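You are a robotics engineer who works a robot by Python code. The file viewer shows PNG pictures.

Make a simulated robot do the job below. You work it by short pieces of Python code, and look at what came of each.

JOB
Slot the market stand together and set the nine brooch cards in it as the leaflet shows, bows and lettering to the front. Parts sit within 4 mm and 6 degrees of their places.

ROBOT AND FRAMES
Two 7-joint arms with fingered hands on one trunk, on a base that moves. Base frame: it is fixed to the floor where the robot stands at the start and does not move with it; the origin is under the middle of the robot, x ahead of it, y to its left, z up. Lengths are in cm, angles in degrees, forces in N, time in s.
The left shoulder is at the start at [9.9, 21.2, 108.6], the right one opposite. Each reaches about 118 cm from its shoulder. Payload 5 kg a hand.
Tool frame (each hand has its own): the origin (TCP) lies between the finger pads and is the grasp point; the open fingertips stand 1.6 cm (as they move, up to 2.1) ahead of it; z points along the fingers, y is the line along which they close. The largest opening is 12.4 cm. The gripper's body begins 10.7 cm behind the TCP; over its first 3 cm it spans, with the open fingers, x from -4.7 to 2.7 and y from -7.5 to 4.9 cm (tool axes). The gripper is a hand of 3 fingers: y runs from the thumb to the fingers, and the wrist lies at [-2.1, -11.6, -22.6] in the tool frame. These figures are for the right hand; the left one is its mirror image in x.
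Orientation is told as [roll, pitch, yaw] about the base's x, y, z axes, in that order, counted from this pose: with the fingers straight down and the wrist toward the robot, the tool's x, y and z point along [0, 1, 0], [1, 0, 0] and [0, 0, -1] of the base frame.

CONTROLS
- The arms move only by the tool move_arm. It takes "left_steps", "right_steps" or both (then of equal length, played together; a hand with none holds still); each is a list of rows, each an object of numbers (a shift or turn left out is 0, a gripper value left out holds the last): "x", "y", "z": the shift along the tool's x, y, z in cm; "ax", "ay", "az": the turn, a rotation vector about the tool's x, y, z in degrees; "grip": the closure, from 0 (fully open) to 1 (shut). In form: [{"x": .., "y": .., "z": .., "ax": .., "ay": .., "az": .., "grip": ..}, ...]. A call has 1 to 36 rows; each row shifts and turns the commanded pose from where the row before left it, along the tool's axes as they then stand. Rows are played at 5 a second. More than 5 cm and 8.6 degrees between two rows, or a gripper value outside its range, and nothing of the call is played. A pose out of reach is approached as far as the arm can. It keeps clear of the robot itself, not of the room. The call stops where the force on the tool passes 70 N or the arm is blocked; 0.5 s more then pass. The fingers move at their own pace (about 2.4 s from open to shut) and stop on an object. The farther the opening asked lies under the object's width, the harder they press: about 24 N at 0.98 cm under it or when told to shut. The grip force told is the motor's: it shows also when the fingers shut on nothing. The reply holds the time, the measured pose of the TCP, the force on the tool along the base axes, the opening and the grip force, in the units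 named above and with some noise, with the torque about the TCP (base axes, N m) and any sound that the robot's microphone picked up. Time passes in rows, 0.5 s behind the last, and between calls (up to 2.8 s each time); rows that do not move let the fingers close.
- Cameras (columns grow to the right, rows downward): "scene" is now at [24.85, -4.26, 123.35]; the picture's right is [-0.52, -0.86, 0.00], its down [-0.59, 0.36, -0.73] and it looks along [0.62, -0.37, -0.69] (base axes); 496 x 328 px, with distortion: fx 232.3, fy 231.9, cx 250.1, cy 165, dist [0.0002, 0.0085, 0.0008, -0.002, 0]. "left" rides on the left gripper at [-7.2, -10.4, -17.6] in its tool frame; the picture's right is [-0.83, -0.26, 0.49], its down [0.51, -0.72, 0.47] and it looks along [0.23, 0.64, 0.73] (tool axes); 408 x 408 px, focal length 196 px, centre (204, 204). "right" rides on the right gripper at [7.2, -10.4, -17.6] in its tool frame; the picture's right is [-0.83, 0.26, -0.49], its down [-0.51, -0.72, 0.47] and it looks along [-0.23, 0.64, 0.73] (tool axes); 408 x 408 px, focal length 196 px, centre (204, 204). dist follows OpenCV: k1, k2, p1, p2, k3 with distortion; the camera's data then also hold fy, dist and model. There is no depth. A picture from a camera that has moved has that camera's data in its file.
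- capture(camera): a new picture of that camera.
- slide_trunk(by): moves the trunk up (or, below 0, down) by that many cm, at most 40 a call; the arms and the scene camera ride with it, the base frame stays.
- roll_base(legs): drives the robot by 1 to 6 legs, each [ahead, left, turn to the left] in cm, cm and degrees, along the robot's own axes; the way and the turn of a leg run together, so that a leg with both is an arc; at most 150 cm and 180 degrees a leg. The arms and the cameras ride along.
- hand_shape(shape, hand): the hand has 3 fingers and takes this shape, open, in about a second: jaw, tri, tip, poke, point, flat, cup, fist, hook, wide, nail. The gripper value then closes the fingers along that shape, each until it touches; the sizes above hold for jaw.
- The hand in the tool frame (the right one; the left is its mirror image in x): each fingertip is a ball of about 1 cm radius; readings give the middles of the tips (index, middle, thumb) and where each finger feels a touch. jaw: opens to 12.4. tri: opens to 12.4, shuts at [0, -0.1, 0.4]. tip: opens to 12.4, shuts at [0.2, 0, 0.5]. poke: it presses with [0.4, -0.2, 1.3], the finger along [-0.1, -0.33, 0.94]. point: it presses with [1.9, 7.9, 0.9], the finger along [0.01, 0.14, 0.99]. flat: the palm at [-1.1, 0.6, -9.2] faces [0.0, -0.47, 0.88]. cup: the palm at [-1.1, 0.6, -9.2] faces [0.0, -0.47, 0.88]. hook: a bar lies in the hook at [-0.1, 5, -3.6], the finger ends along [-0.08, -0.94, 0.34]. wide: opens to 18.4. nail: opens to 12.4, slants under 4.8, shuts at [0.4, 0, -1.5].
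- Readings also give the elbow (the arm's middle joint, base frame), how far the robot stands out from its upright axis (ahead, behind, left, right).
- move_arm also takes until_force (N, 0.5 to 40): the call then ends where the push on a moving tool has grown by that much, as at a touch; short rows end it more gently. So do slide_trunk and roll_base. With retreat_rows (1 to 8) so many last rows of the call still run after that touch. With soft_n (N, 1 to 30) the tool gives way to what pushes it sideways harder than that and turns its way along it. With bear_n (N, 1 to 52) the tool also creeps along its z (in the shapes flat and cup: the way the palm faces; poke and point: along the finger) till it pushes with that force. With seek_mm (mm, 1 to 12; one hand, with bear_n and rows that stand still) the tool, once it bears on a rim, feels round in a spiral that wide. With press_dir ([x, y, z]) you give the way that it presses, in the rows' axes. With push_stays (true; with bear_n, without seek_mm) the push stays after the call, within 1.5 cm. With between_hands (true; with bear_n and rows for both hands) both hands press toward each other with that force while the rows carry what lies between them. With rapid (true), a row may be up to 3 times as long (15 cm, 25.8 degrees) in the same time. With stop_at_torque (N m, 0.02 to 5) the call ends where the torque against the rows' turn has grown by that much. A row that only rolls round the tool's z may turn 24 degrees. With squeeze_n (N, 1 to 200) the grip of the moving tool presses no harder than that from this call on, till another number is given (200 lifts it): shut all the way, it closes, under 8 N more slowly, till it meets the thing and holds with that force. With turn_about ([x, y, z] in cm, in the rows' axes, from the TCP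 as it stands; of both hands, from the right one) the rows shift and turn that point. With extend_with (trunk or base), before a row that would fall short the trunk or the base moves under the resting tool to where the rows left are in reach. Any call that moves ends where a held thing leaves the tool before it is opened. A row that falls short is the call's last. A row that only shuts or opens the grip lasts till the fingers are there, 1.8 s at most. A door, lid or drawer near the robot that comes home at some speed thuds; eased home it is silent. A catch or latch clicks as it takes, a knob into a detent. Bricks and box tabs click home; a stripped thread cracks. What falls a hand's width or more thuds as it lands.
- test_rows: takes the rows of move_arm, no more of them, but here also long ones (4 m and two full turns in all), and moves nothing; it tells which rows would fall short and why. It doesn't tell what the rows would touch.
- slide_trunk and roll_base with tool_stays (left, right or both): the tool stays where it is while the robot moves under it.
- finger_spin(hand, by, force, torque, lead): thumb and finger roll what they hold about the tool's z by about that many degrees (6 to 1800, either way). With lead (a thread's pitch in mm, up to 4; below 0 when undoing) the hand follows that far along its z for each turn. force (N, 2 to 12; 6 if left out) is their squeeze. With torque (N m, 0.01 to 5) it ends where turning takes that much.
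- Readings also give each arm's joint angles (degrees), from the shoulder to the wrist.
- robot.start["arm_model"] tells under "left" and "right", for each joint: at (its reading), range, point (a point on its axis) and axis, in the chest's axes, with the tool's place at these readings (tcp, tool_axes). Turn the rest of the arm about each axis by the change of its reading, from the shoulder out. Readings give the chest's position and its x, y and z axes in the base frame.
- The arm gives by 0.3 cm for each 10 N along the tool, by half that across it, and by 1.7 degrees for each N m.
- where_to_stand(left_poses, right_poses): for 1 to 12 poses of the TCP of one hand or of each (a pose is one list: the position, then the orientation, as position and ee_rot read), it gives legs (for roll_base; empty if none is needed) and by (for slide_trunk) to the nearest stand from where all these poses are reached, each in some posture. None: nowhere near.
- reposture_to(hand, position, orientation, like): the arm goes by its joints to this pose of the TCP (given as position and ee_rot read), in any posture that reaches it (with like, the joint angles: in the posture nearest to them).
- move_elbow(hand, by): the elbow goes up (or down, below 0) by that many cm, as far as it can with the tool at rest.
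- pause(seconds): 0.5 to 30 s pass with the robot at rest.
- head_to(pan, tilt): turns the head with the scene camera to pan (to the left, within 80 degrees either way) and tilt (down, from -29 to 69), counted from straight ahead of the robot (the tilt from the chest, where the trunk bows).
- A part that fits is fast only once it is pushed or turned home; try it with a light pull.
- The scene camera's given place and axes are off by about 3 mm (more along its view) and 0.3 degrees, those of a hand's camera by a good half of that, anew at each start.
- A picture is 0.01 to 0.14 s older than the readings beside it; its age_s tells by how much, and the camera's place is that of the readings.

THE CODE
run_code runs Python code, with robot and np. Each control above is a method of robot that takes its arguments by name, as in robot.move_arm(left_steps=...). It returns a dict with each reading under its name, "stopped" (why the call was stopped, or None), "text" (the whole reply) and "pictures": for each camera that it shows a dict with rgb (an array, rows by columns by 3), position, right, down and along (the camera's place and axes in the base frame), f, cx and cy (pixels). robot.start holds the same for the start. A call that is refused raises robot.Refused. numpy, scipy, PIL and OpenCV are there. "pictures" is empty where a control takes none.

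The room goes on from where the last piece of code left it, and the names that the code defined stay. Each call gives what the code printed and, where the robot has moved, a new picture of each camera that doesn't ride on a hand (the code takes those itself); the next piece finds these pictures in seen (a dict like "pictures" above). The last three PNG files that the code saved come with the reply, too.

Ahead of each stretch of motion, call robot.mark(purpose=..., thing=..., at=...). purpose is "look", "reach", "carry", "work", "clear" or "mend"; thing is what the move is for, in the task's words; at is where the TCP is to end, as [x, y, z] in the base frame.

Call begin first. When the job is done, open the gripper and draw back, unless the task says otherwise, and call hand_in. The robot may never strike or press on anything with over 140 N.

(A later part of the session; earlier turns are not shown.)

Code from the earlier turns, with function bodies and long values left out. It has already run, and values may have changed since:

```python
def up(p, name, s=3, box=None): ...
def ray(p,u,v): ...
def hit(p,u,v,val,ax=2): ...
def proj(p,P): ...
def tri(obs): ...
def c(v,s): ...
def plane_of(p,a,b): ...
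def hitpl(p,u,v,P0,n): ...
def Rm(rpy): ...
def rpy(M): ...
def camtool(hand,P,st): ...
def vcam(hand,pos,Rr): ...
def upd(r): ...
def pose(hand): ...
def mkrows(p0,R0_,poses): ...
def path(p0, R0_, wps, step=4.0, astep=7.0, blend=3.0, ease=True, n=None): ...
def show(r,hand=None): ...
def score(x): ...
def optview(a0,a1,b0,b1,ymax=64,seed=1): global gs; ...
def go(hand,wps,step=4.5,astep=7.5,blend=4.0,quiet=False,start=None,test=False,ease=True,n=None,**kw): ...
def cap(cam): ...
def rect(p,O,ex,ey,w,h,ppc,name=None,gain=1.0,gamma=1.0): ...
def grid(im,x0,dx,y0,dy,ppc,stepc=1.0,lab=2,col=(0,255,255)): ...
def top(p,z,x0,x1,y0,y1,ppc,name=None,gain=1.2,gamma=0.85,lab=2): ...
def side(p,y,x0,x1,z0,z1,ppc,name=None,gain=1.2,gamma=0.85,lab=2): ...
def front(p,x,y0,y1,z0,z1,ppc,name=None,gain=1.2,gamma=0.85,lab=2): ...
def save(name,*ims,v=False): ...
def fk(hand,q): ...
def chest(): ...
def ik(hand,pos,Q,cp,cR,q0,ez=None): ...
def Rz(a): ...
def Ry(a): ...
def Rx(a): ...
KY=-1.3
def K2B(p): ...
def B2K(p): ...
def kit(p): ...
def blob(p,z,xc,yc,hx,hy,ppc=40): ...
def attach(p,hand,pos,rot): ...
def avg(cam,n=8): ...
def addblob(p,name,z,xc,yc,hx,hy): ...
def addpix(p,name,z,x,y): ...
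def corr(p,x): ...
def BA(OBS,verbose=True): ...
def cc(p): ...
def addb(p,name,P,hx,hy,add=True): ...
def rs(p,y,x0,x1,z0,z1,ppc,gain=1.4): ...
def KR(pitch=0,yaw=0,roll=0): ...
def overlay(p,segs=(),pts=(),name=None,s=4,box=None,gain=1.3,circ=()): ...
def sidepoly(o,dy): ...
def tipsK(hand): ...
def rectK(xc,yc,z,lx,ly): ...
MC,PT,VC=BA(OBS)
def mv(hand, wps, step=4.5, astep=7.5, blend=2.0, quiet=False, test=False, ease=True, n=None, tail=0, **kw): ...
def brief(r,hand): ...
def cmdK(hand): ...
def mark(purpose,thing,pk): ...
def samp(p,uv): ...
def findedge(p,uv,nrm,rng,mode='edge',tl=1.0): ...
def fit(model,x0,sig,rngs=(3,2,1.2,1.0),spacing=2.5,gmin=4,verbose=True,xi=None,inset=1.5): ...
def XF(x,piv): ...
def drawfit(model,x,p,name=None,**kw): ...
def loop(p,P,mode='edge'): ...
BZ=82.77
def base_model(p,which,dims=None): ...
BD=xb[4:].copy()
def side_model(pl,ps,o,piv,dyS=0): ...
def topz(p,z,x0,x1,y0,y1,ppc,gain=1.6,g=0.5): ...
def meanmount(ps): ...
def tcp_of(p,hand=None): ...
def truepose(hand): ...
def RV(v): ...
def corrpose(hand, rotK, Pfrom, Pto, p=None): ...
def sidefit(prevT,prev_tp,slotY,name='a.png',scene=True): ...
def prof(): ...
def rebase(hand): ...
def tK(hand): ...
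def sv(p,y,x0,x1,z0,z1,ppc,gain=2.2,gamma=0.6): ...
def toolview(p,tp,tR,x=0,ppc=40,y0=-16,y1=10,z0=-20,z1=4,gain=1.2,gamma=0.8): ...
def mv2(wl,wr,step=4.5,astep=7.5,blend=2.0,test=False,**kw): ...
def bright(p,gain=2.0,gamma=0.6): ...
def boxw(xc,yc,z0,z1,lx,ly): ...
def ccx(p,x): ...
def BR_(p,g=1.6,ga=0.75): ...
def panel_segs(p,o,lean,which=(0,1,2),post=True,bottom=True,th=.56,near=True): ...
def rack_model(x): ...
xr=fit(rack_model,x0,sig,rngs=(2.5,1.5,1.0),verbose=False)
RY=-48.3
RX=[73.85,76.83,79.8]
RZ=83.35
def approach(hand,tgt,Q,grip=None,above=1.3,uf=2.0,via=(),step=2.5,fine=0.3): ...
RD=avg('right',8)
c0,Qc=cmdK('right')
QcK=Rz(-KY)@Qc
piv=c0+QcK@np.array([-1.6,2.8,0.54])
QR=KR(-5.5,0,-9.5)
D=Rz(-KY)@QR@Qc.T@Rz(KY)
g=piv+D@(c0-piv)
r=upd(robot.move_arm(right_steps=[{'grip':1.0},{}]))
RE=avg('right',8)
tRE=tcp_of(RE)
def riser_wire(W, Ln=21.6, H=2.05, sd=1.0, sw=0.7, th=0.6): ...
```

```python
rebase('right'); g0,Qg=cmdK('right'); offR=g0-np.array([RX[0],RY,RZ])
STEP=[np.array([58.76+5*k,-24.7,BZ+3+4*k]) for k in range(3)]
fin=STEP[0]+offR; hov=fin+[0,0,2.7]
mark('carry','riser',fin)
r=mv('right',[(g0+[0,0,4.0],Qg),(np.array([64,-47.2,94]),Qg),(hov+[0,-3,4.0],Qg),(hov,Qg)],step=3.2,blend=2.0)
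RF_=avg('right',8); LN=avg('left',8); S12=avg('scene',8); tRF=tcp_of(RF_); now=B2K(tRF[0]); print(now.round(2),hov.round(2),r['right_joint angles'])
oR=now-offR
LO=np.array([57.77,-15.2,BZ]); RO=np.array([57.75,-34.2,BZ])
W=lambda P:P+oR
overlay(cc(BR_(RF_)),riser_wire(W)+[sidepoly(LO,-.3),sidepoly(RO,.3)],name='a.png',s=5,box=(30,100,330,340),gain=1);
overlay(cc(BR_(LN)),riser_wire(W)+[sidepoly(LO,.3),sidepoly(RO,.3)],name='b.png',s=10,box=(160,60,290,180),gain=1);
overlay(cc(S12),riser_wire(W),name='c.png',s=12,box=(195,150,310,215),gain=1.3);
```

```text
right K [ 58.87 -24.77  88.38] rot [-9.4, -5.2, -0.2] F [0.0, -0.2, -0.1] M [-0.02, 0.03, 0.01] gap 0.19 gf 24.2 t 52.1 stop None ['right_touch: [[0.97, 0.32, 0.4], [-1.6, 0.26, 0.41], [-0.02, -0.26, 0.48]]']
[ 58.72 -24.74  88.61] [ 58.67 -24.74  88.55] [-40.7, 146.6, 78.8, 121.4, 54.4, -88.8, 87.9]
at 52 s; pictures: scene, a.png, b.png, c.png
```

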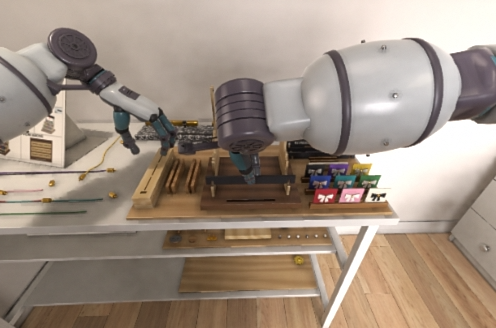

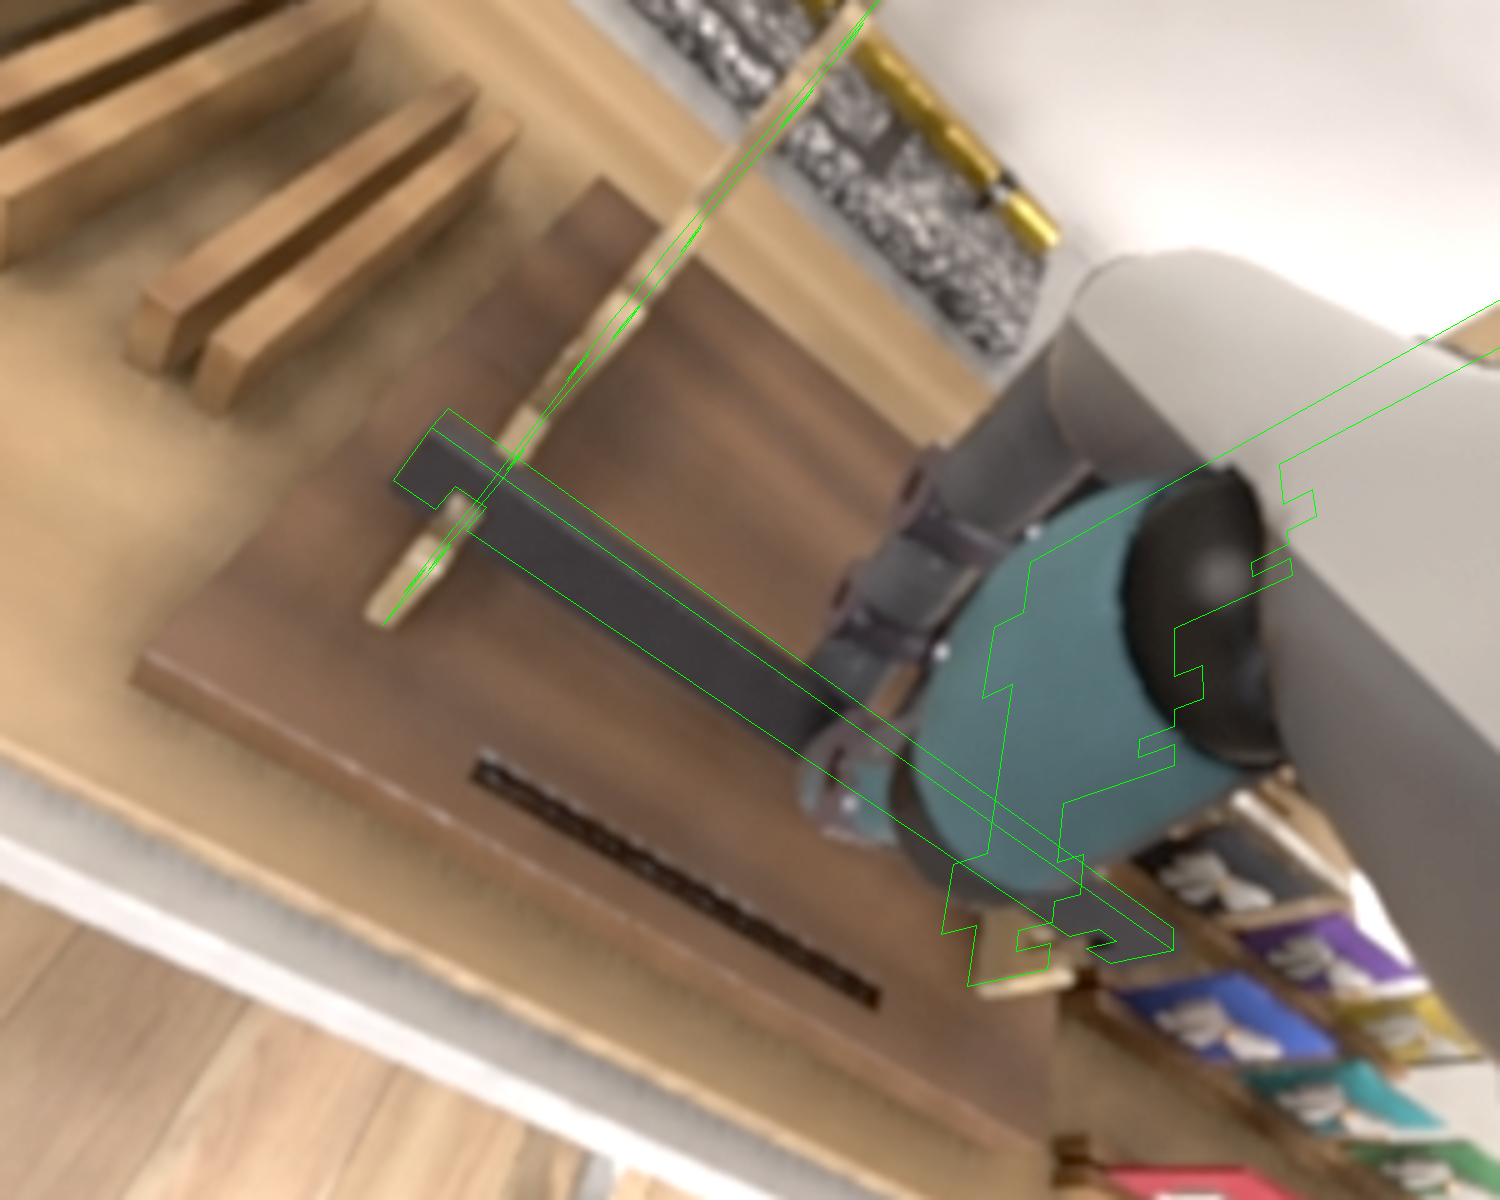

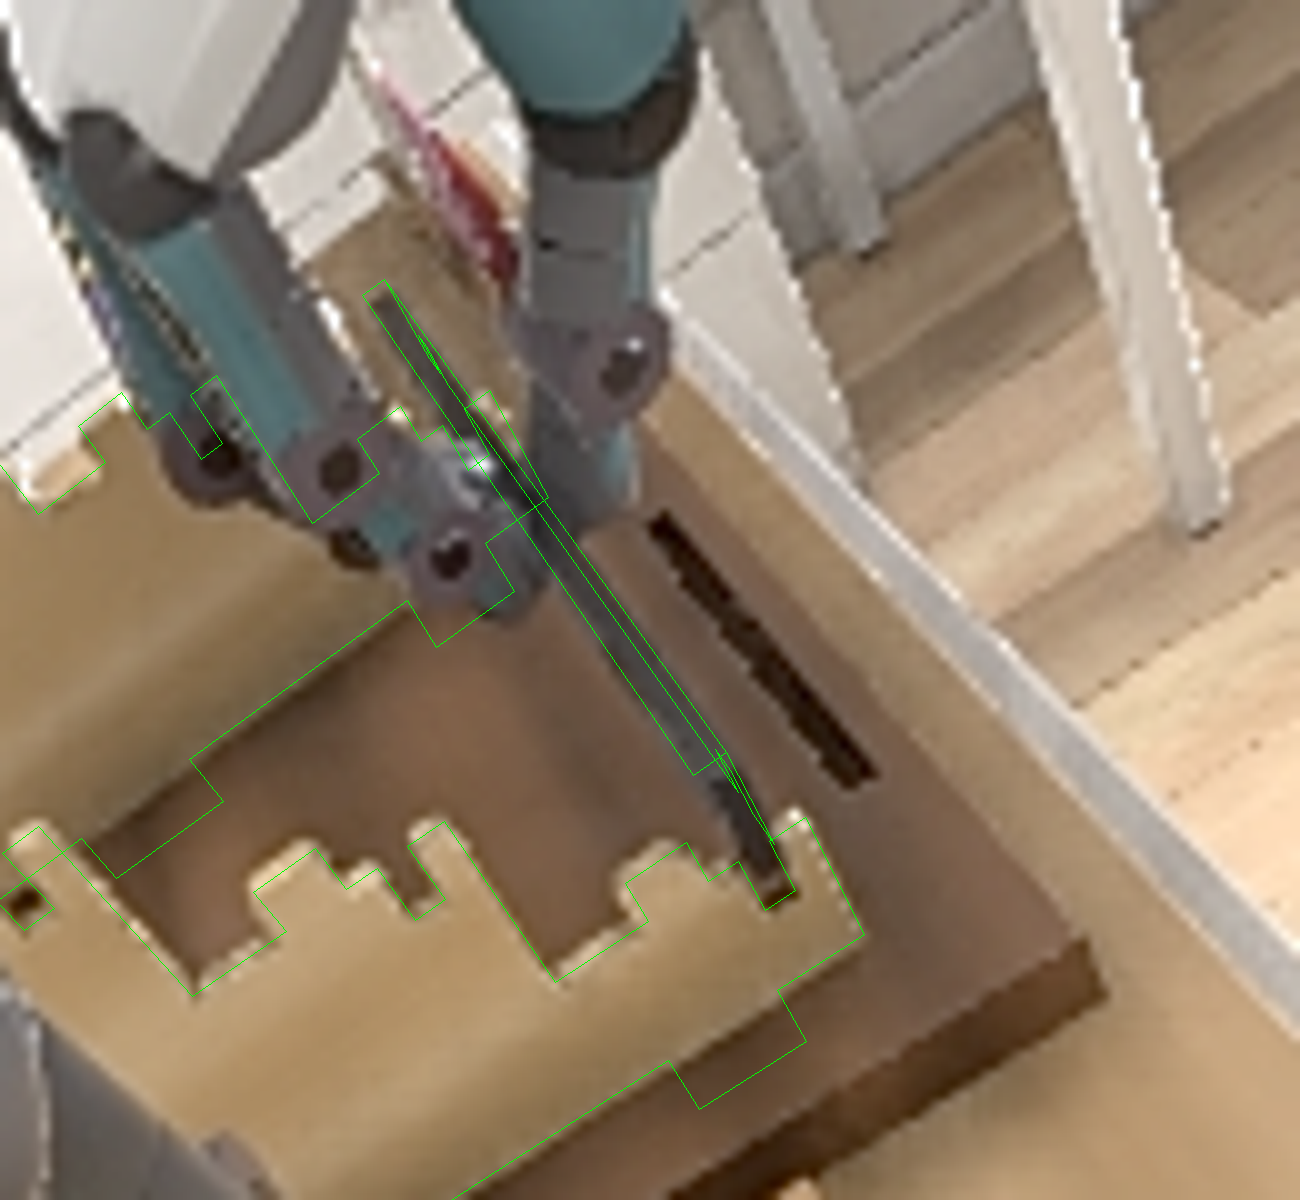

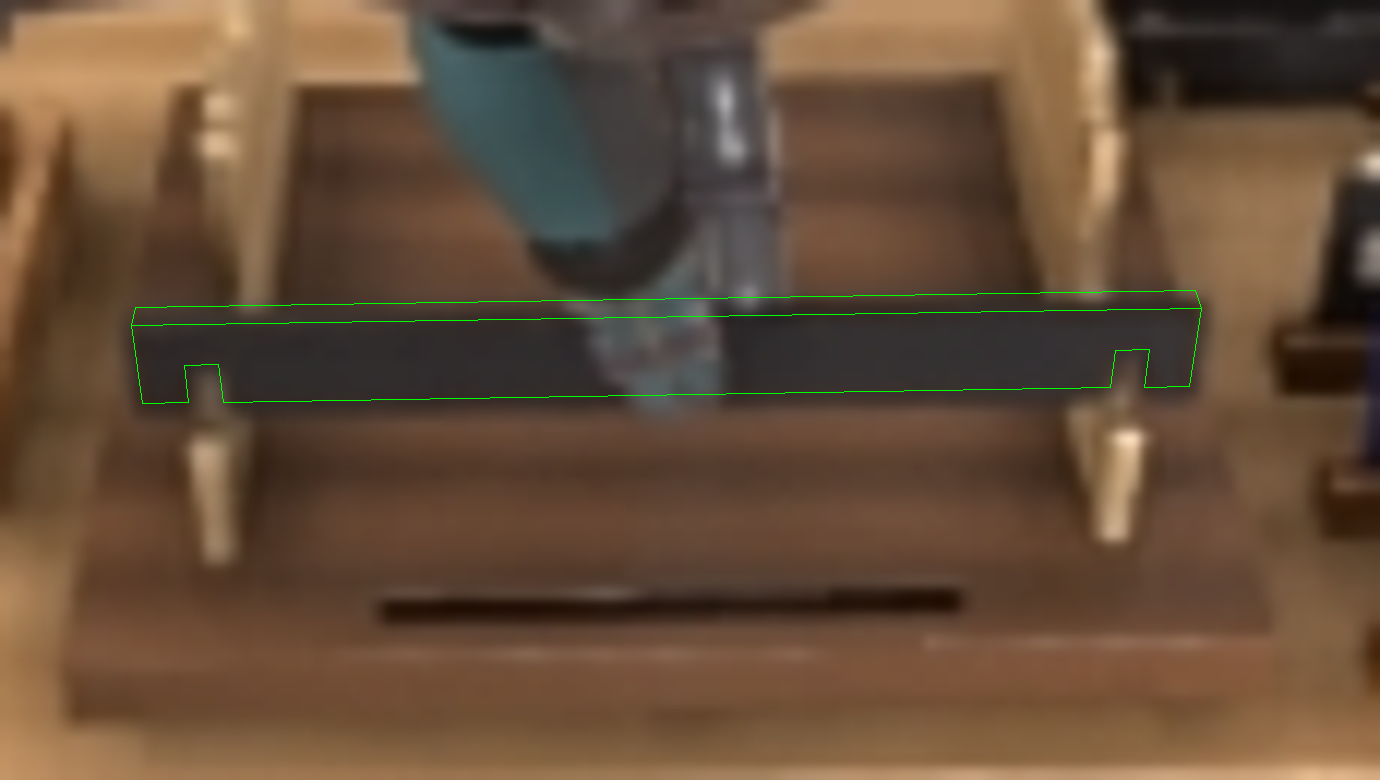

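```python
def shifted(p,d):
    q=dict(p); q['position']=p['position']-np.array(d); return q
def PC(p,b=True): return ccx(BR_(p) if b else p,MC[p['hand']])
def panel_prof_segs(p,o,lean,ks,th=.6):
    # side view: near face profile edges and far face top silhouettes
    h=th/2; sg=1 if p['position'][1]>o[1] else -1; S=[]; L=lambda u,s,w:np.array(o)+[u,s+w*np.tan(np.radians(lean)),w]
    for k in ks:
        xx=5*k; z=3+4*k; fr=p['position'][0]<o[0]+xx
        S.append((p,L(xx,-sg*h if fr else sg*h,z-.3),L(xx,-sg*h if fr else sg*h,z-2.6)))
        S.append((p,L(xx+3.4,-sg*h,z),L(xx+4.5,-sg*h,z))); S.append((p,L(xx+2.1,-sg*h,z+.95),L(xx+2.9,-sg*h,z+.95)))
    return S
def panel_front_segs(p,o,lean,ks,th=.6):
    h=th/2; S=[]; L=lambda u,s,w:np.array(o)+[u,s+w*np.tan(np.radians(lean)),w]; dy=p['position'][1]-o[1]
    for k in ks:
        xx=5*k; z=3+4*k
        for s in (h,-h):
            if abs(dy)>2.5 and s*dy>0 and k>0: continue
            S.append((p,L(xx,s,z-.2),L(xx,s,z-2.7)))
    return S
def riser_model(pr,pl,ps,oR,k,H0=2.05,header=False):
    def m(x):
        T=XF(x,oR); H,Ln,th,sw=x[6:10]; h=th/2; W=lambda *q:T(oR+np.array(q)); S=[]
        Lo=np.array([x[10],x[11],BZ]); Ro=np.array([x[12],x[13],BZ]); lL,lR=x[14:16]
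        a=shifted(pr,x[16:19]); b=shifted(pl,x[19:22]); c_=shifted(ps,x[22:25]) if ps is not None else None
        e=Ln/2
        S+=[(a,W(h,e-.1,0),W(h,10,0)),(a,W(h,8.8,0),W(h,2.5,0)),(a,W(-h,e-.1,0),W(-h,2.5,0)),(a,W(-h,8.8,-H),W(-h,2.5,-H)),(a,W(-h,e-.1,-H),W(-h,9.95,-H)),(a,W(-h,e,0),W(-h,e,-H)),(a,W(-h,e,0),W(h,e,0))]
        S+=[(a,W(-h,9.5+sw/2,-H+.2),W(-h,9.5+sw/2,-H+.9)),(a,W(-h,9.5-sw/2,-H+.2),W(-h,9.5-sw/2,-H+.9))]
        S+=[(a,W(-h,-e,0),W(-h,-e,-H)),(a,W(-h,-e+.1,-H),W(-h,-9.95,-H)),(a,W(h,-e+.1,0),W(h,-9,0))]
        S+=panel_front_segs(a,Lo,lL,range(3))+panel_front_segs(a,Ro,lR,range(k+1))
        S+=base_model(a,['strip',('front',-13,-30),('left',55,75)],BD)(np.zeros(4))
        back=b['position'][0]>oR[0]
        if back: S+=[(b,W(-h,e-.2,0),W(-h,2.0,0)),(b,W(h,8,-H),W(h,2.5,-H)),(b,W(-h,-3,0),W(-h,-e+.2,0)),(b,W(h,-7,0),W(h,-e+.2,0)),(b,W(h,e,0),W(h,e,-H+.1)),(b,W(-h,e,0),W(-h,e,-H+.1))]
        else: S+=[(b,W(h,e-.2,0),W(h,2.5,0)),(b,W(-h,8,-H),W(-h,2.0,-H)),(b,W(h,-7,0),W(h,-e+.2,0)),(b,W(h,e,0),W(h,e,-H+.1)),(b,W(-h,e,0),W(-h,e,-H+.1))]
        S+=panel_prof_segs(b,Lo,lL,(0,1))+base_model(b,['strip',('front',-13,-30),('left',55,60)],BD)(np.zeros(4))
        if c_ is not None:
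            S+=[(c_,W(-h,8.5,-H),W(-h,1.5,-H)),(c_,W(-h,-8.2,-H),W(-h,-1.5,-H)),(c_,W(-h,e,0),W(-h,e,-H)),(c_,W(-h,-e,0),W(-h,-e,-H)),(c_,W(h,7.5,0),W(h,3.5,0)),(c_,W(h,-7,0),W(h,-3,0))]
            S+=panel_front_segs(c_,Lo,lL,range(k+1))+panel_front_segs(c_,Ro,lR,range(k+1))+base_model(c_,['strip'],BD)(np.zeros(4))
        return S
    x0=np.r_[0,0,0,0,0,0,H0,21.6,.6,.75,57.77,-15.2,57.75,-34.2,0,0,np.zeros(9)]
    sg=np.r_[.3,.3,.2,1,4,1,.05,.1,.05,.1,.05,.05,.04,.04,.5,.5,[.1]*9]
    return m,x0,sg
def showsegs(S,p,name,**kw):
    q=[s[0] for s in S if s[0]['rgb'] is p['rgb']][0]
    return overlay(q,[np.array(s[1:3]) for s in S if s[0]['rgb'] is p['rgb']],name=name,gain=1,**kw)
def riser_report(x,oR,k):
    T=XF(x,oR); H=x[6]; z=3+4*k
    l,r_=T(oR+[0,9.5,-H]),T(oR+[0,-9.5,-H])
    sl_=np.array([x[10]+1+5*k,x[11]+z*np.tan(np.radians(x[14])),BZ+z]); sr=np.array([x[12]+1+5*k,x[13]+z*np.tan(np.radians(x[15])),BZ+z])
    print('rot',x[3:6].round(2),'dims',x[6:10].round(2),'panels',x[10:16].round(2),'cams',x[16:].round(2))
    print('left end',l.round(2),'slot',sl_.round(2),'| right end',r_.round(2),'slot',sr.round(2)); return l,r_,sl_,sr
pr,pl,ps=PC(RF_),PC(LN),PC(S12)
m,x0,sg=riser_model(pr,pl,ps,oR,0); x=fit(m,x0,sg,rngs=(2.5,1.5,1),verbose=False); print(np.median(np.abs(fit.e)))
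l,r_,sl_,sr=riser_report(x,oR,0)
showsegs(m(x),pr,'a.png',s=6,box=(40,140,290,330)); showsegs(m(x),pl,'b.png',s=12,box=(185,75,275,165));
```

```text
0.1176593792373915
rot [0.03 1.43 0.1 ] dims [ 2.12 21.8   0.65  0.67] panels [ 57.72 -15.2   57.75 -34.18   0.04   0.04] cams [ 0.01 -0.16  0.06  0.06  0.11 -0.08  0.02 -0.03 -0.03]
left end [ 58.67 -15.12  86.27] slot [ 58.72 -15.2   85.77] | right end [ 58.7  -34.12  86.26] slot [ 58.75 -34.18  85.77]
at 52 s; pictures: a.png, b.png
```

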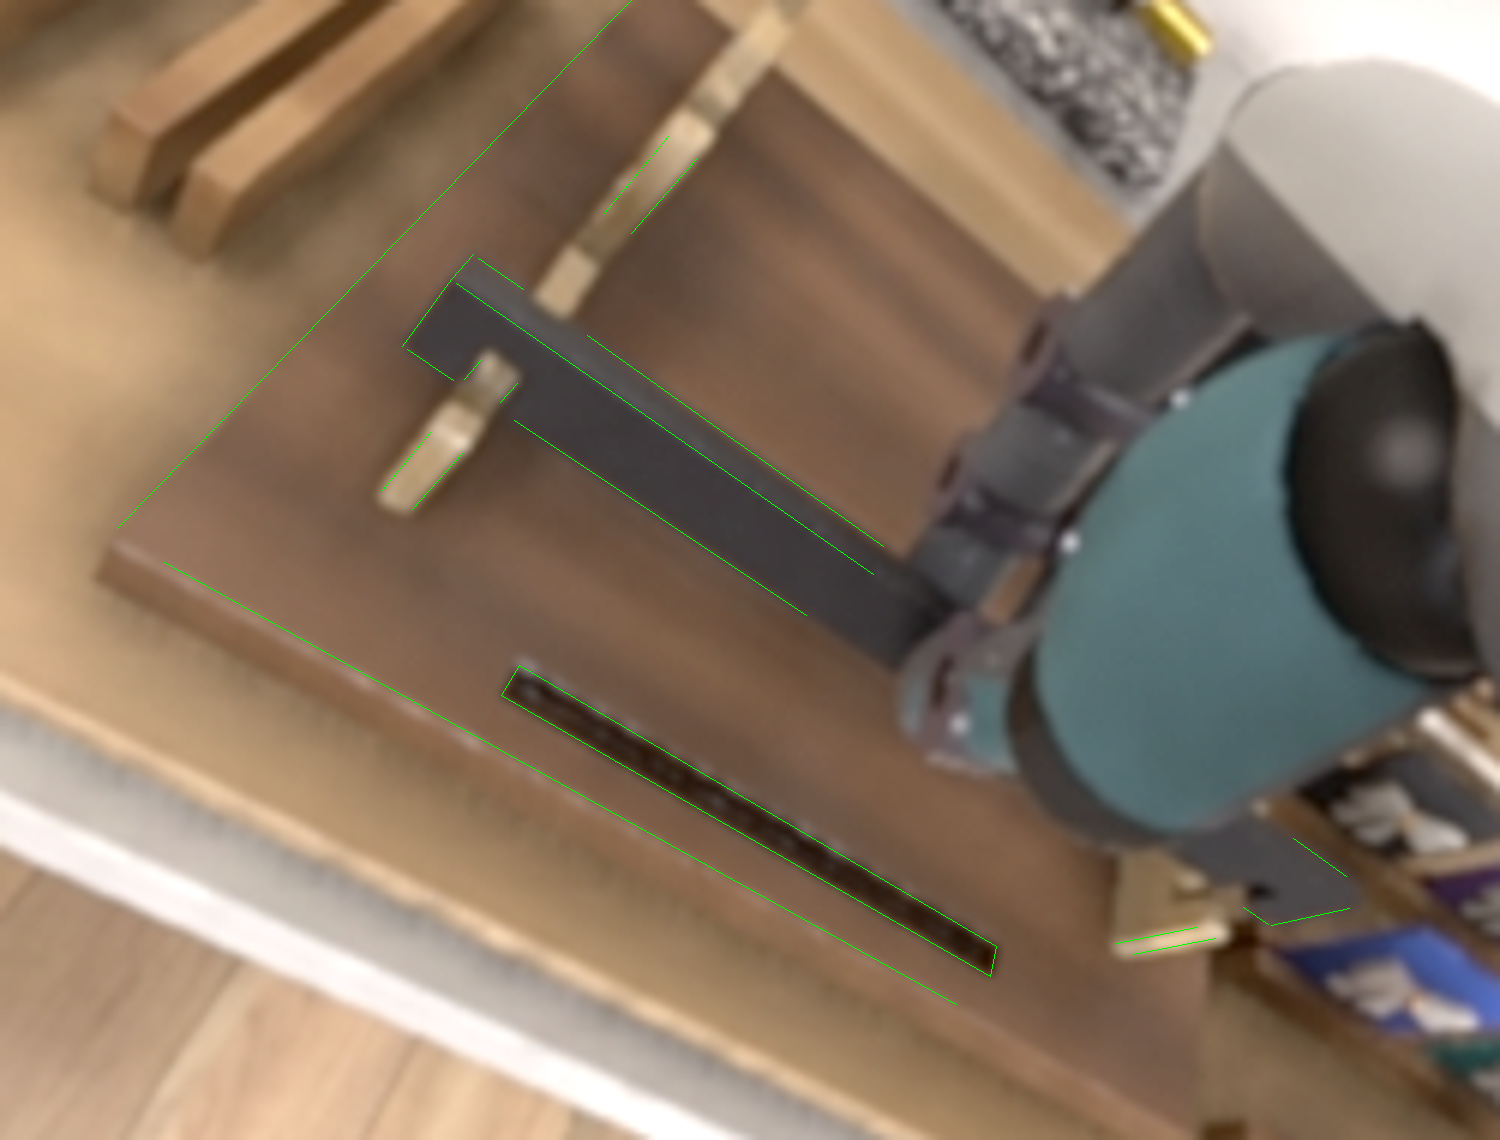

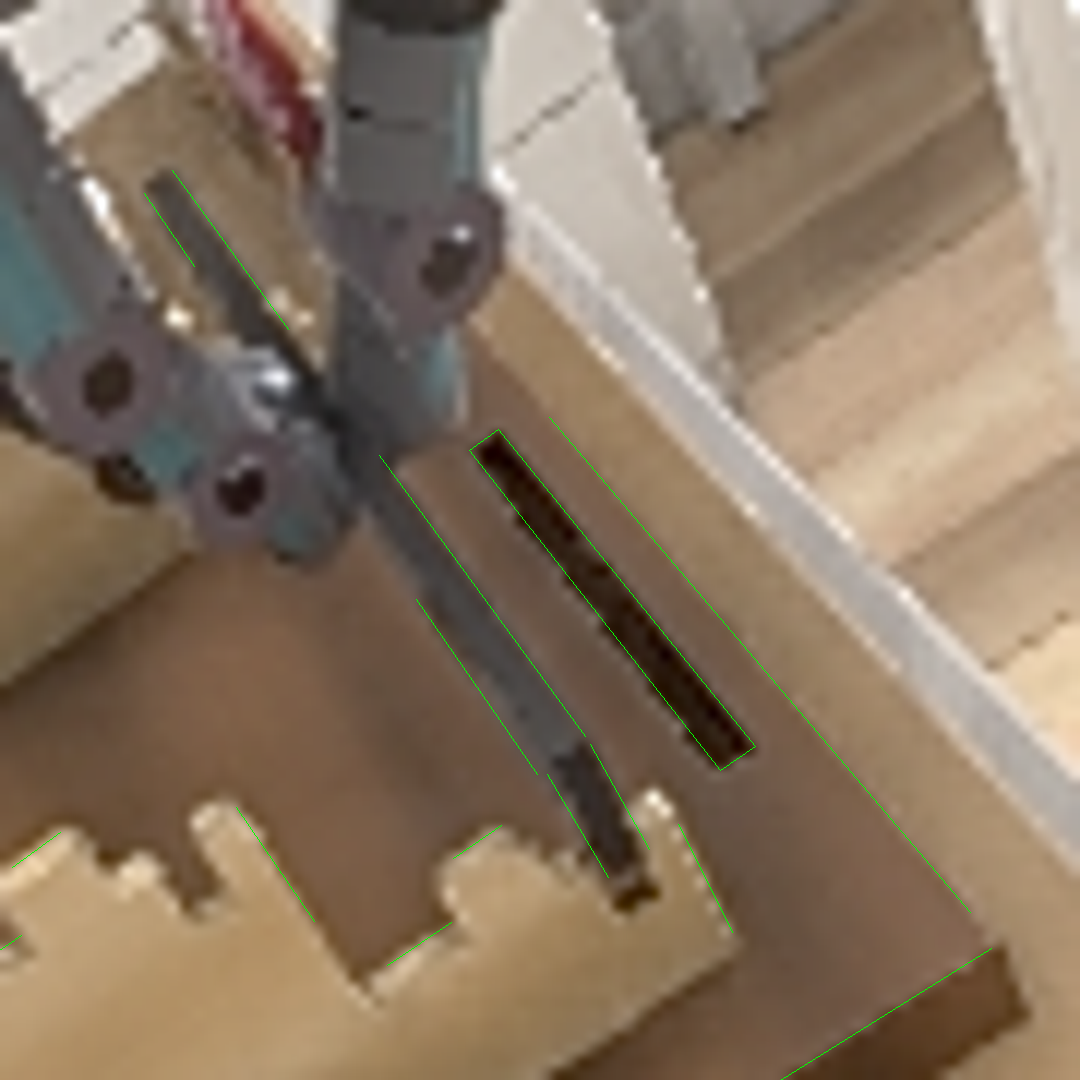

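```python
def insert(hand,d,depth,rot=None,piv=None,uf=3,fine=0.3,first=0.25):
    rebase(hand); c0,Qc=cmdK(hand); z0=c0[2]; d=np.array([d[0],d[1],0.])
    if rot is not None:
        Rr=RV(rot); c0=np.array(piv)+Rr@(c0-np.array(piv)); Qc=Rz(KY)@Rr@Rz(-KY)@Qc
    r=mv(hand,[(c0+d+[0,0,-first*0.4],Qc),(c0+d+[0,0,-depth],Qc)],step=fine,blend=0,ease=False,until_force=uf,quiet=True)
    t=tK(hand); print(hand,'went down',round(z0-t[2],2),'of',round(depth,2),'at',t.round(2),'aim',(c0+d)[:2].round(2),'F',r[hand+'_wrist_force'],'M',r[hand+'_moment'],'stopped',bool(r['stopped']),'gap',r[hand+'_finger_gap'],[l for l in r['text'].split('\n') if 'sound' in l.lower() or 'click' in l.lower()])
    return r,z0-t[2]
d=(sl_+sr-l-r_)/2
r,dz=insert('right',d,-d[2]+2.12+0.3,rot=[0,-1.2,-0.1],piv=(l+r_)/2)
RG=avg('right',6); LO_=avg('left',6)
up(BR_(RG),'a.png',6,(40,140,290,330)); up(BR_(LO_),'b.png',12,(185,75,275,175))
```

```text
right went down 2.96 of 2.91 at [ 58.79 -24.64  85.65] aim [ 58.72 -24.81] F [-0.9, -0.5, 1.7] M [0.01, -0.03, 0.02] stopped True gap 0.18 []
at 55 s; pictures: scene, a.png, b.png
```

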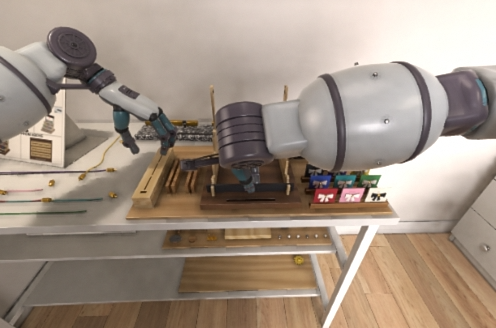

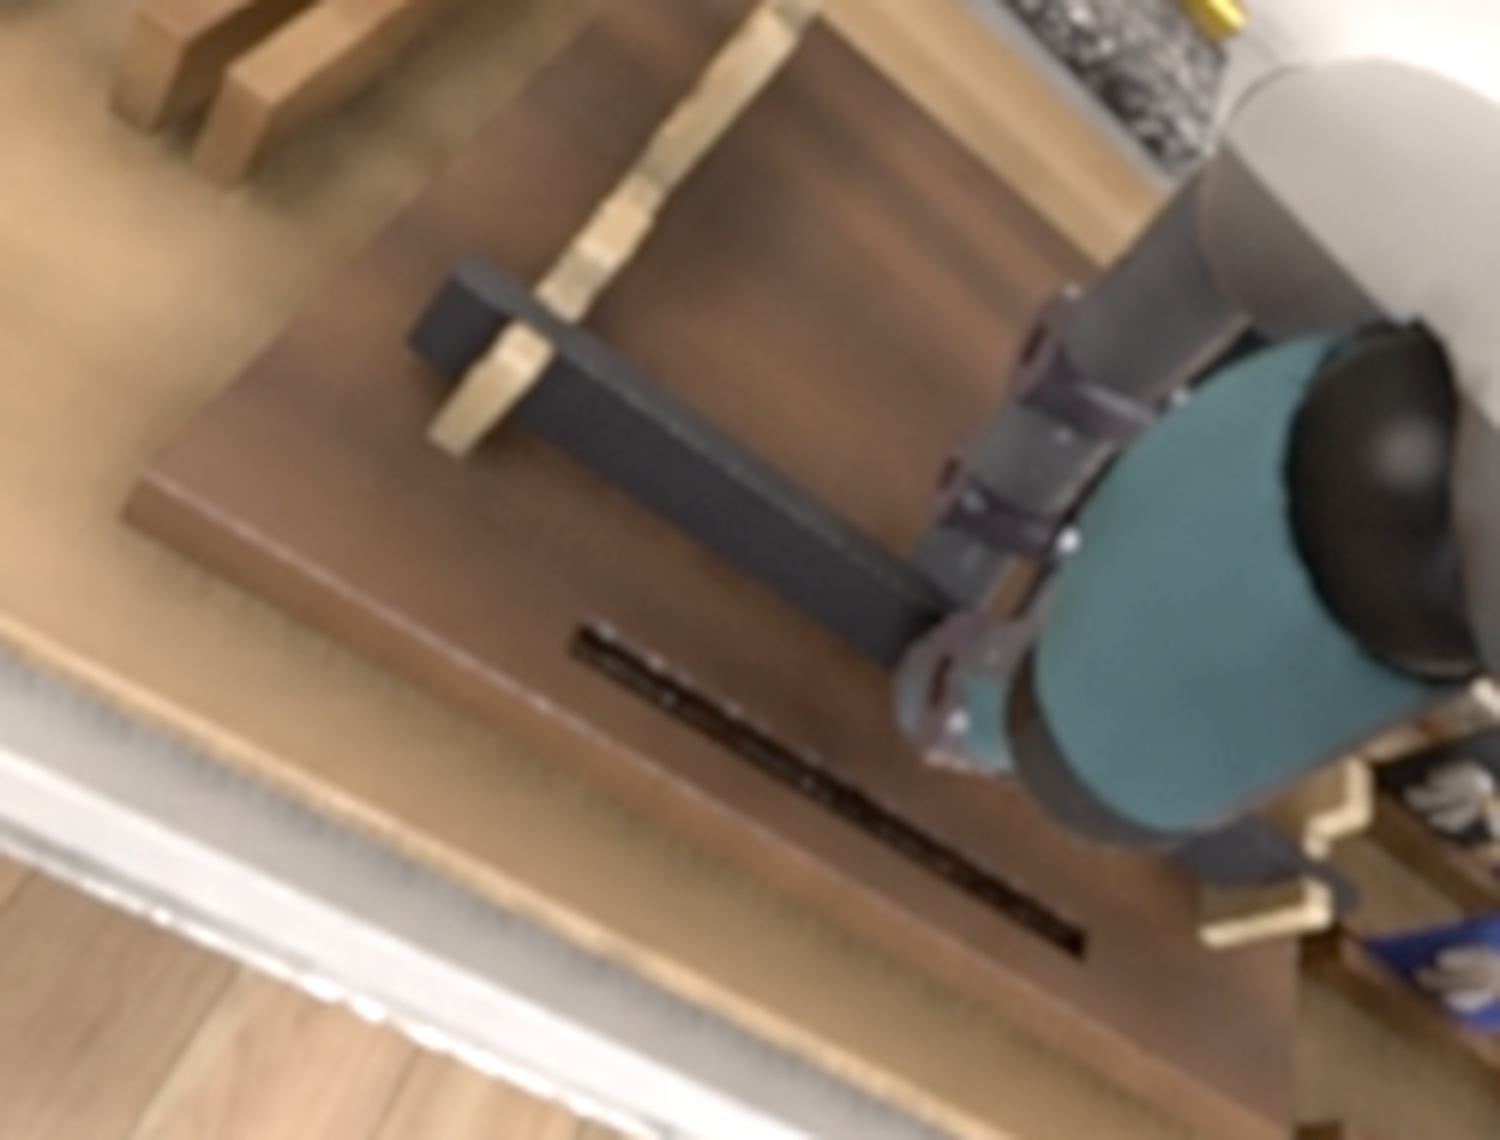

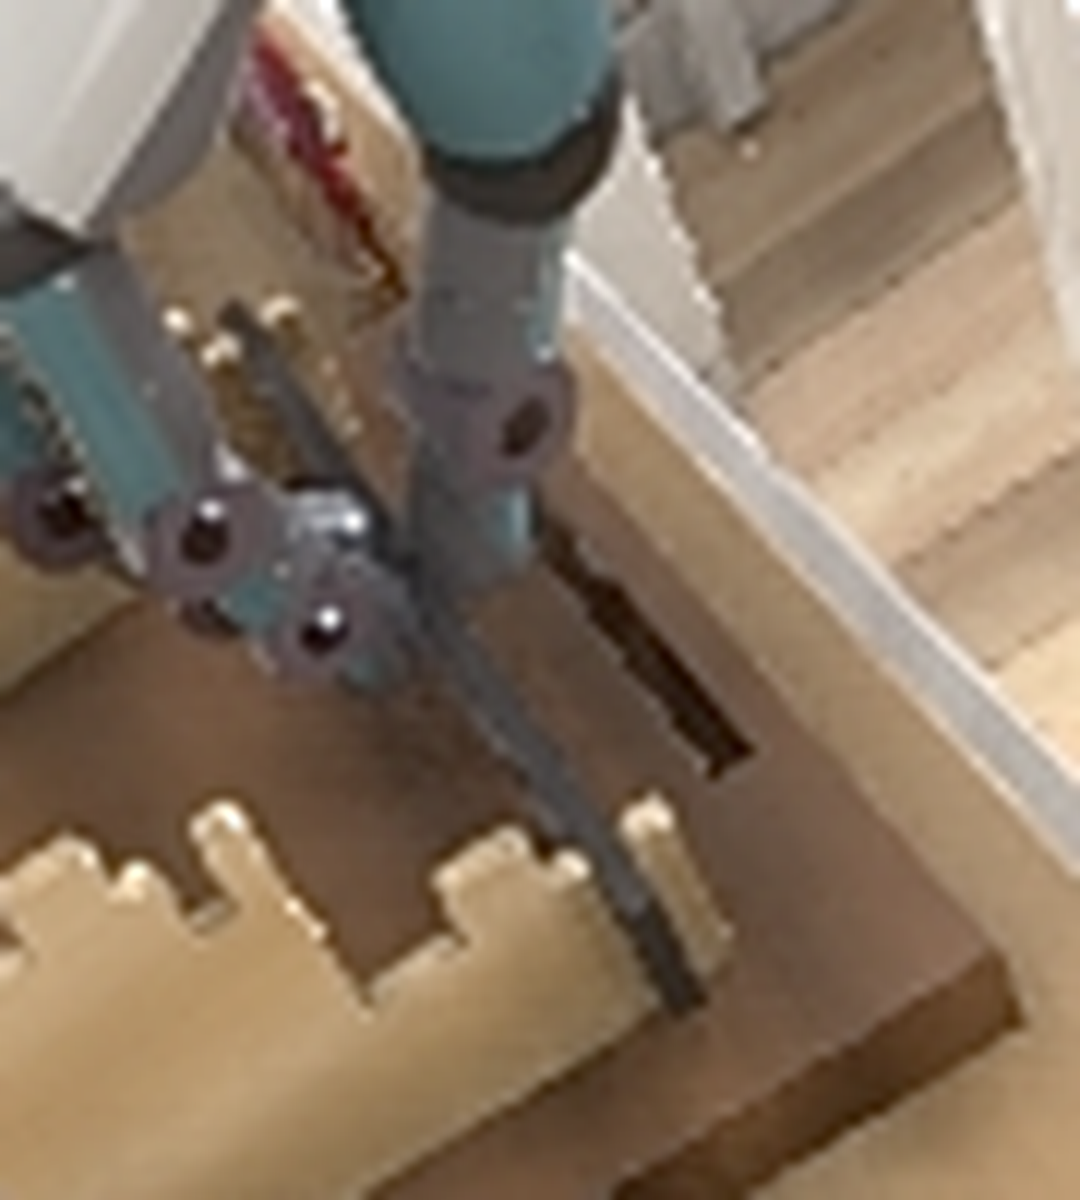

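```python
tp_,Q_=tRF; plc=corr(LN,MC['left'])
for nm,(u,v),xt in (('idx DIP',(450,558),1.75),('idx PIP',(342,467),2.0),('mid DIP',(350,548),-0.6),('mid PIP',(218,458),-0.6),('thumb IP',(625,368),1.1)):
    P=hitpl(plc,c(u,10)+160,c(v,10)+60,tp_+Q_[:,0]*xt,Q_[:,0]); print(nm,(Q_.T@(P-tp_)).round(2))
c0,Qc=cmdK('right'); mark('clear','riser',c0+[0,0,4])
r=upd(robot.move_arm(right_steps=[{'grip':0.92}]))
QR=KR(-6,0,-9.5); g=np.array([RX[1]-0.04,RY,83.4])
mark('reach','riser',g)
r=approach('right',g,QR,0.95,via=[(c0+[0,0,4.5],Qc),(np.array([60.5,-35,93]),QR),(np.array([64,-44,92.5]),QR),(g+[-1.5,0,5.5],QR)],step=4.0)
```

```text
idx DIP [ 1.75  1.86 -0.51]
idx PIP [ 2.    2.91 -3.46]
mid DIP [-0.6   3.34 -0.1 ]
mid PIP [-0.6   4.72 -3.17]
thumb IP [ 1.1  -2.43 -1.47]
err above [-0.09  0.15 -0.04]
right K [ 76.74 -48.24  83.41] rot [-9.7, -6.0, -0.2] F [0.8, 0.5, 1.2] M [-0.01, 0.0, 0.03] gap 0.4 gf 0.0 t 60.7 stop None ['right_touch: [-, -, [0.4, -1.78, 1.2]]']
at [ 76.67 -48.25  83.48] wanted [ 76.79 -48.3   83.4 ] [[0.76, 1.27, 0.49], [-1.55, 1.35, 0.54], [0.03, -1.34, 0.34]]
at 61 s; pictures: scene
```

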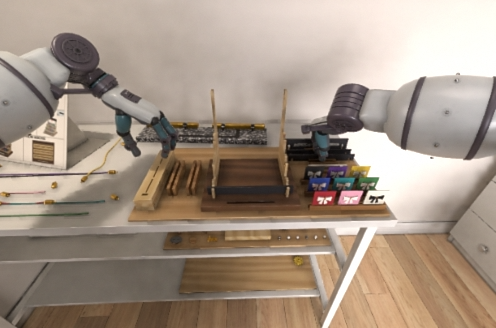

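```python
def riser_carry(k,x_rack,cross_x,cross_z,Qhov=None,ztop=RZ,yrack=RY):
    global RE,oR,x,m,l,r_,sl_,sr
    rebase('right'); g0,Qg=cmdK('right'); offR=g0-np.array([x_rack,yrack,ztop]); Qh=Qhov if Qhov is not None else Qg
    fin=STEP[k]+offR; hov=fin+[0,0,2.65]; mark('carry','riser',fin)
    r=mv('right',[(g0+[0,0,4.0],Qg),(np.array([cross_x+3,g0[1]+1,cross_z]),Qh),(np.array([cross_x,g0[1]+9,cross_z]),Qh),(np.array([hov[0],hov[1]-1.5,max(cross_z,hov[2]+1.5)]),Qh),(hov,Qh)],step=3.4,blend=2.0)
    print(r['right_joint angles']); return offR
def riser_look(k,oR,sig_rot=4,rot0=(0,0,0),rngs=(2.5,1.5,1)):
    global x,m,l,r_,sl_,sr,pr,pl,ps
    pr,pl,ps=PC(avg('right',8)),PC(avg('left',8)),PC(avg('scene',8))
    m,x0,sg=riser_model(pr,pl,ps,oR,k,2.12); x0[7:9]=21.8,.65; sg[6:9]=.02; sg[4]=sig_rot; x0[3:6]=rot0; x0[16:22]=0,-.1,.03,.05,.1,-.08
    x=fit(m,x0,sg,rngs=rngs,verbose=False); print('mad',np.median(np.abs(fit.e)).round(2),x[:3].round(2))
    l,r_,sl_,sr=riser_report(x,oR,k)
    u=proj(pl,oR)[0].astype(int)
    showsegs(m(x),pr,'a.png',s=5,box=(20,120,300,340)); showsegs(m(x),pl,'b.png',s=10,box=(u[0]-50,u[1]-45,u[0]+50,u[1]+60))
r=upd(robot.move_arm(right_steps=[{'grip':1.0},{}])); brief(r,'right')
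assert r['right_finger_gap']>0.1
offR=riser_carry(1,RX[1],62.5,95.0,KR(-7,0,-9.5))
oR=tK('right')-offR; riser_look(1,oR)
```

```text
right K [ 76.76 -48.24  83.39] rot [-9.7, -6.0, -0.1] F [2.5, -1.2, -0.4] M [-0.04, -0.02, 0.0] gap 0.22 gf 24.5 t 62.2 stop None ['right_touch: [[0.8, 0.15, 0.44], [-1.5, 0.15, 0.41], [-0.01, -0.38, 0.33]]']
right K [ 64.05 -24.8   92.33] rot [-9.6, -6.9, -0.1] F [-0.2, 0.6, 0.0] M [-0.02, 0.03, 0.01] gap 0.19 gf 23.9 t 66.4 stop None ['right_touch: [[0.74, 0.21, 0.41], [-1.48, 0.19, 0.49], [-0.08, -0.39, 0.31]]']
[-47.2, 146.6, 88.7, 114.6, 51.1, -91.5, 78.1]
mad 0.12 [-0.35  0.13 -0.11]
rot [ 2.45 -4.54 -0.39] dims [ 2.13 21.8   0.64  0.71] panels [ 57.72 -15.2   57.74 -34.2   -0.07  -0.05] cams [ 0.05 -0.25  0.07  0.08 -0.03 -0.01  0.04 -0.02 -0.02]
left end [ 63.96 -15.24  90.49] slot [ 63.72 -15.21  89.77] | right end [ 63.86 -34.22  89.67] slot [ 63.74 -34.2   89.77]
at 66 s; pictures: scene, a.png, b.png
```

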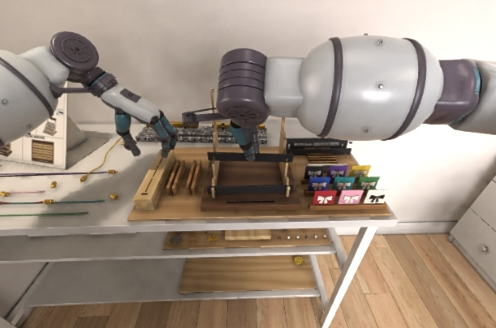

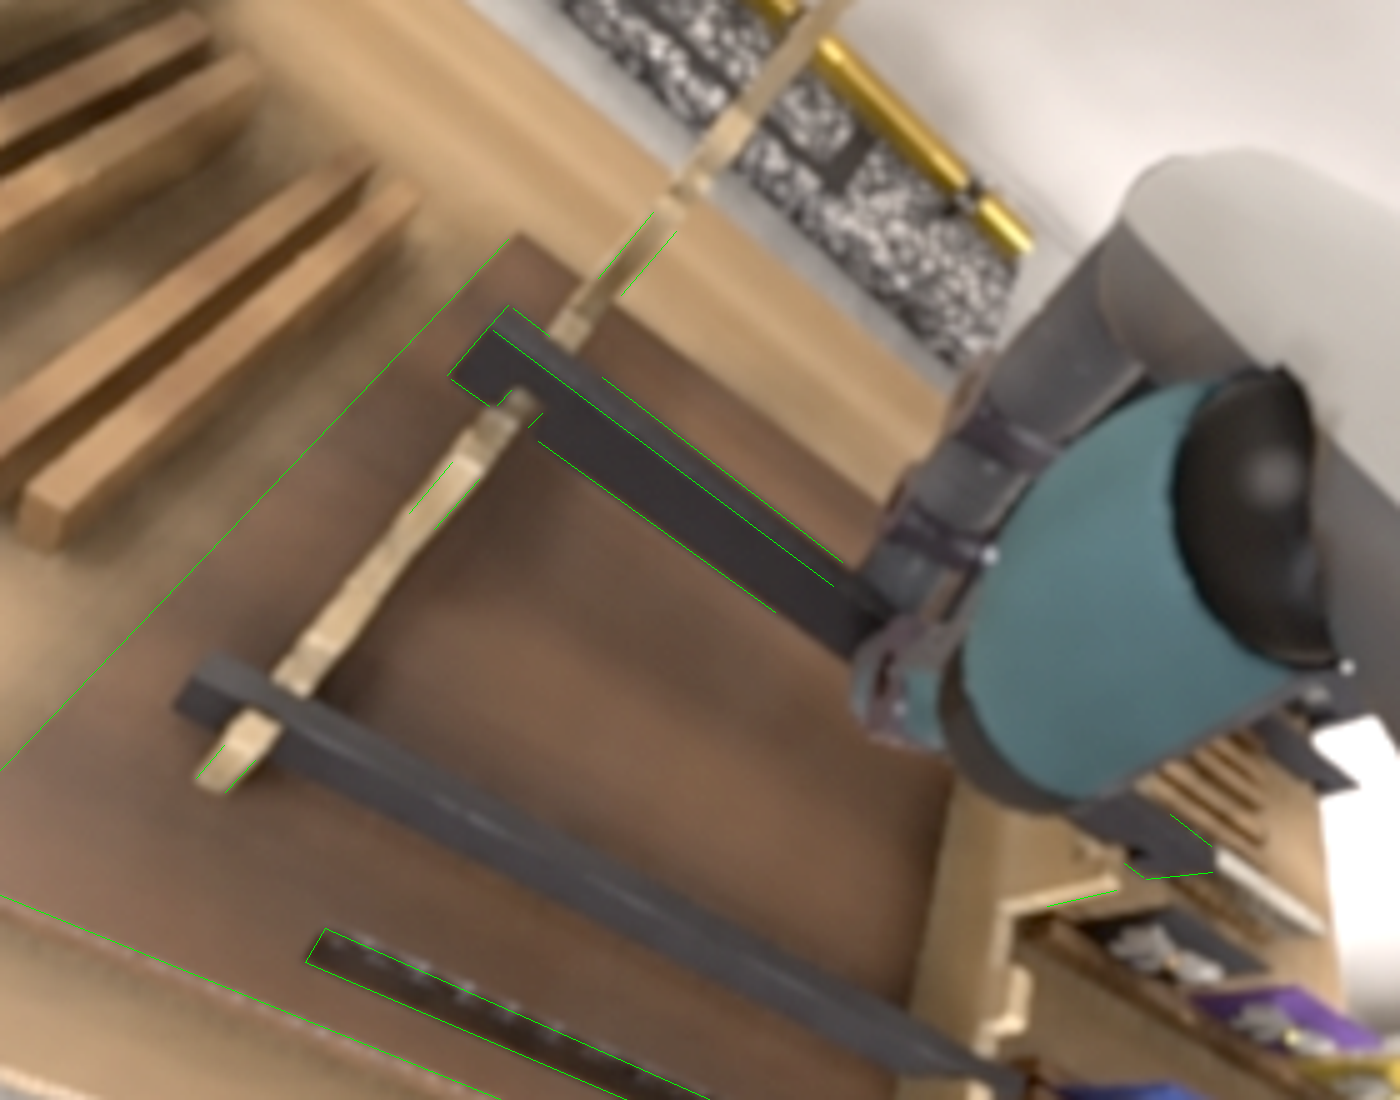

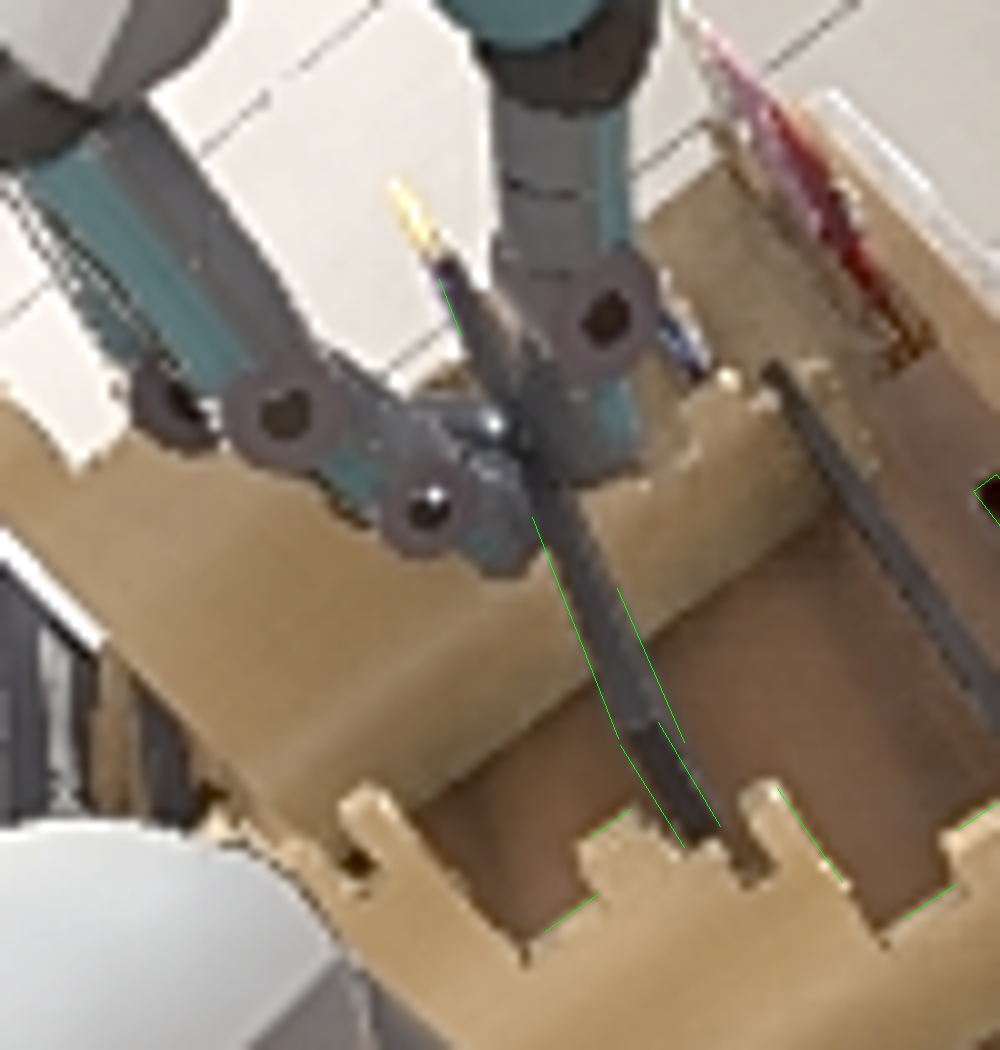

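```python
def adjust(hand,rot,Pfrom,Pto,n=2):
    rebase(hand); c0,Qc=cmdK(hand); Rr=RV(rot); pk=np.array(Pto)+Rr@(c0-np.array(Pfrom))
    return mv(hand,[(pk,Rz(KY)@Rr@Rz(-KY)@Qc)],step=1.0,n=n,quiet=True)
t0=tK('right'); Tp=XF(x,oR); top0=Tp(oR)
mid=(l+r_)/2; to=(sl_+sr)/2+[0,0,0.35]
r=adjust('right',[-2.4,4.0,0.35],mid,to)
oR=to+RV([-2.4,4,.35])@(top0-mid); riser_look(1,oR)
d=(sl_+sr-l-r_)/2; print(d)
```

```text
mad 0.12 [-0.09 -0.24  0.06]
rot [ 2.53 -4.59 -0.36] dims [ 2.13 21.8   0.64  0.71] panels [ 57.73 -15.21  57.74 -34.2   -0.1   -0.05] cams [-0.17 -0.18  0.05  0.07 -0.04  0.01  0.03 -0.02 -0.01]
left end [ 63.84 -15.36  90.61] slot [ 63.73 -15.22  89.77] | right end [ 63.75 -34.34  89.77] slot [ 63.74 -34.21  89.77]
[-0.05948463  0.13556515 -0.41893713]
at 68 s; pictures: scene, a.png, b.png
```

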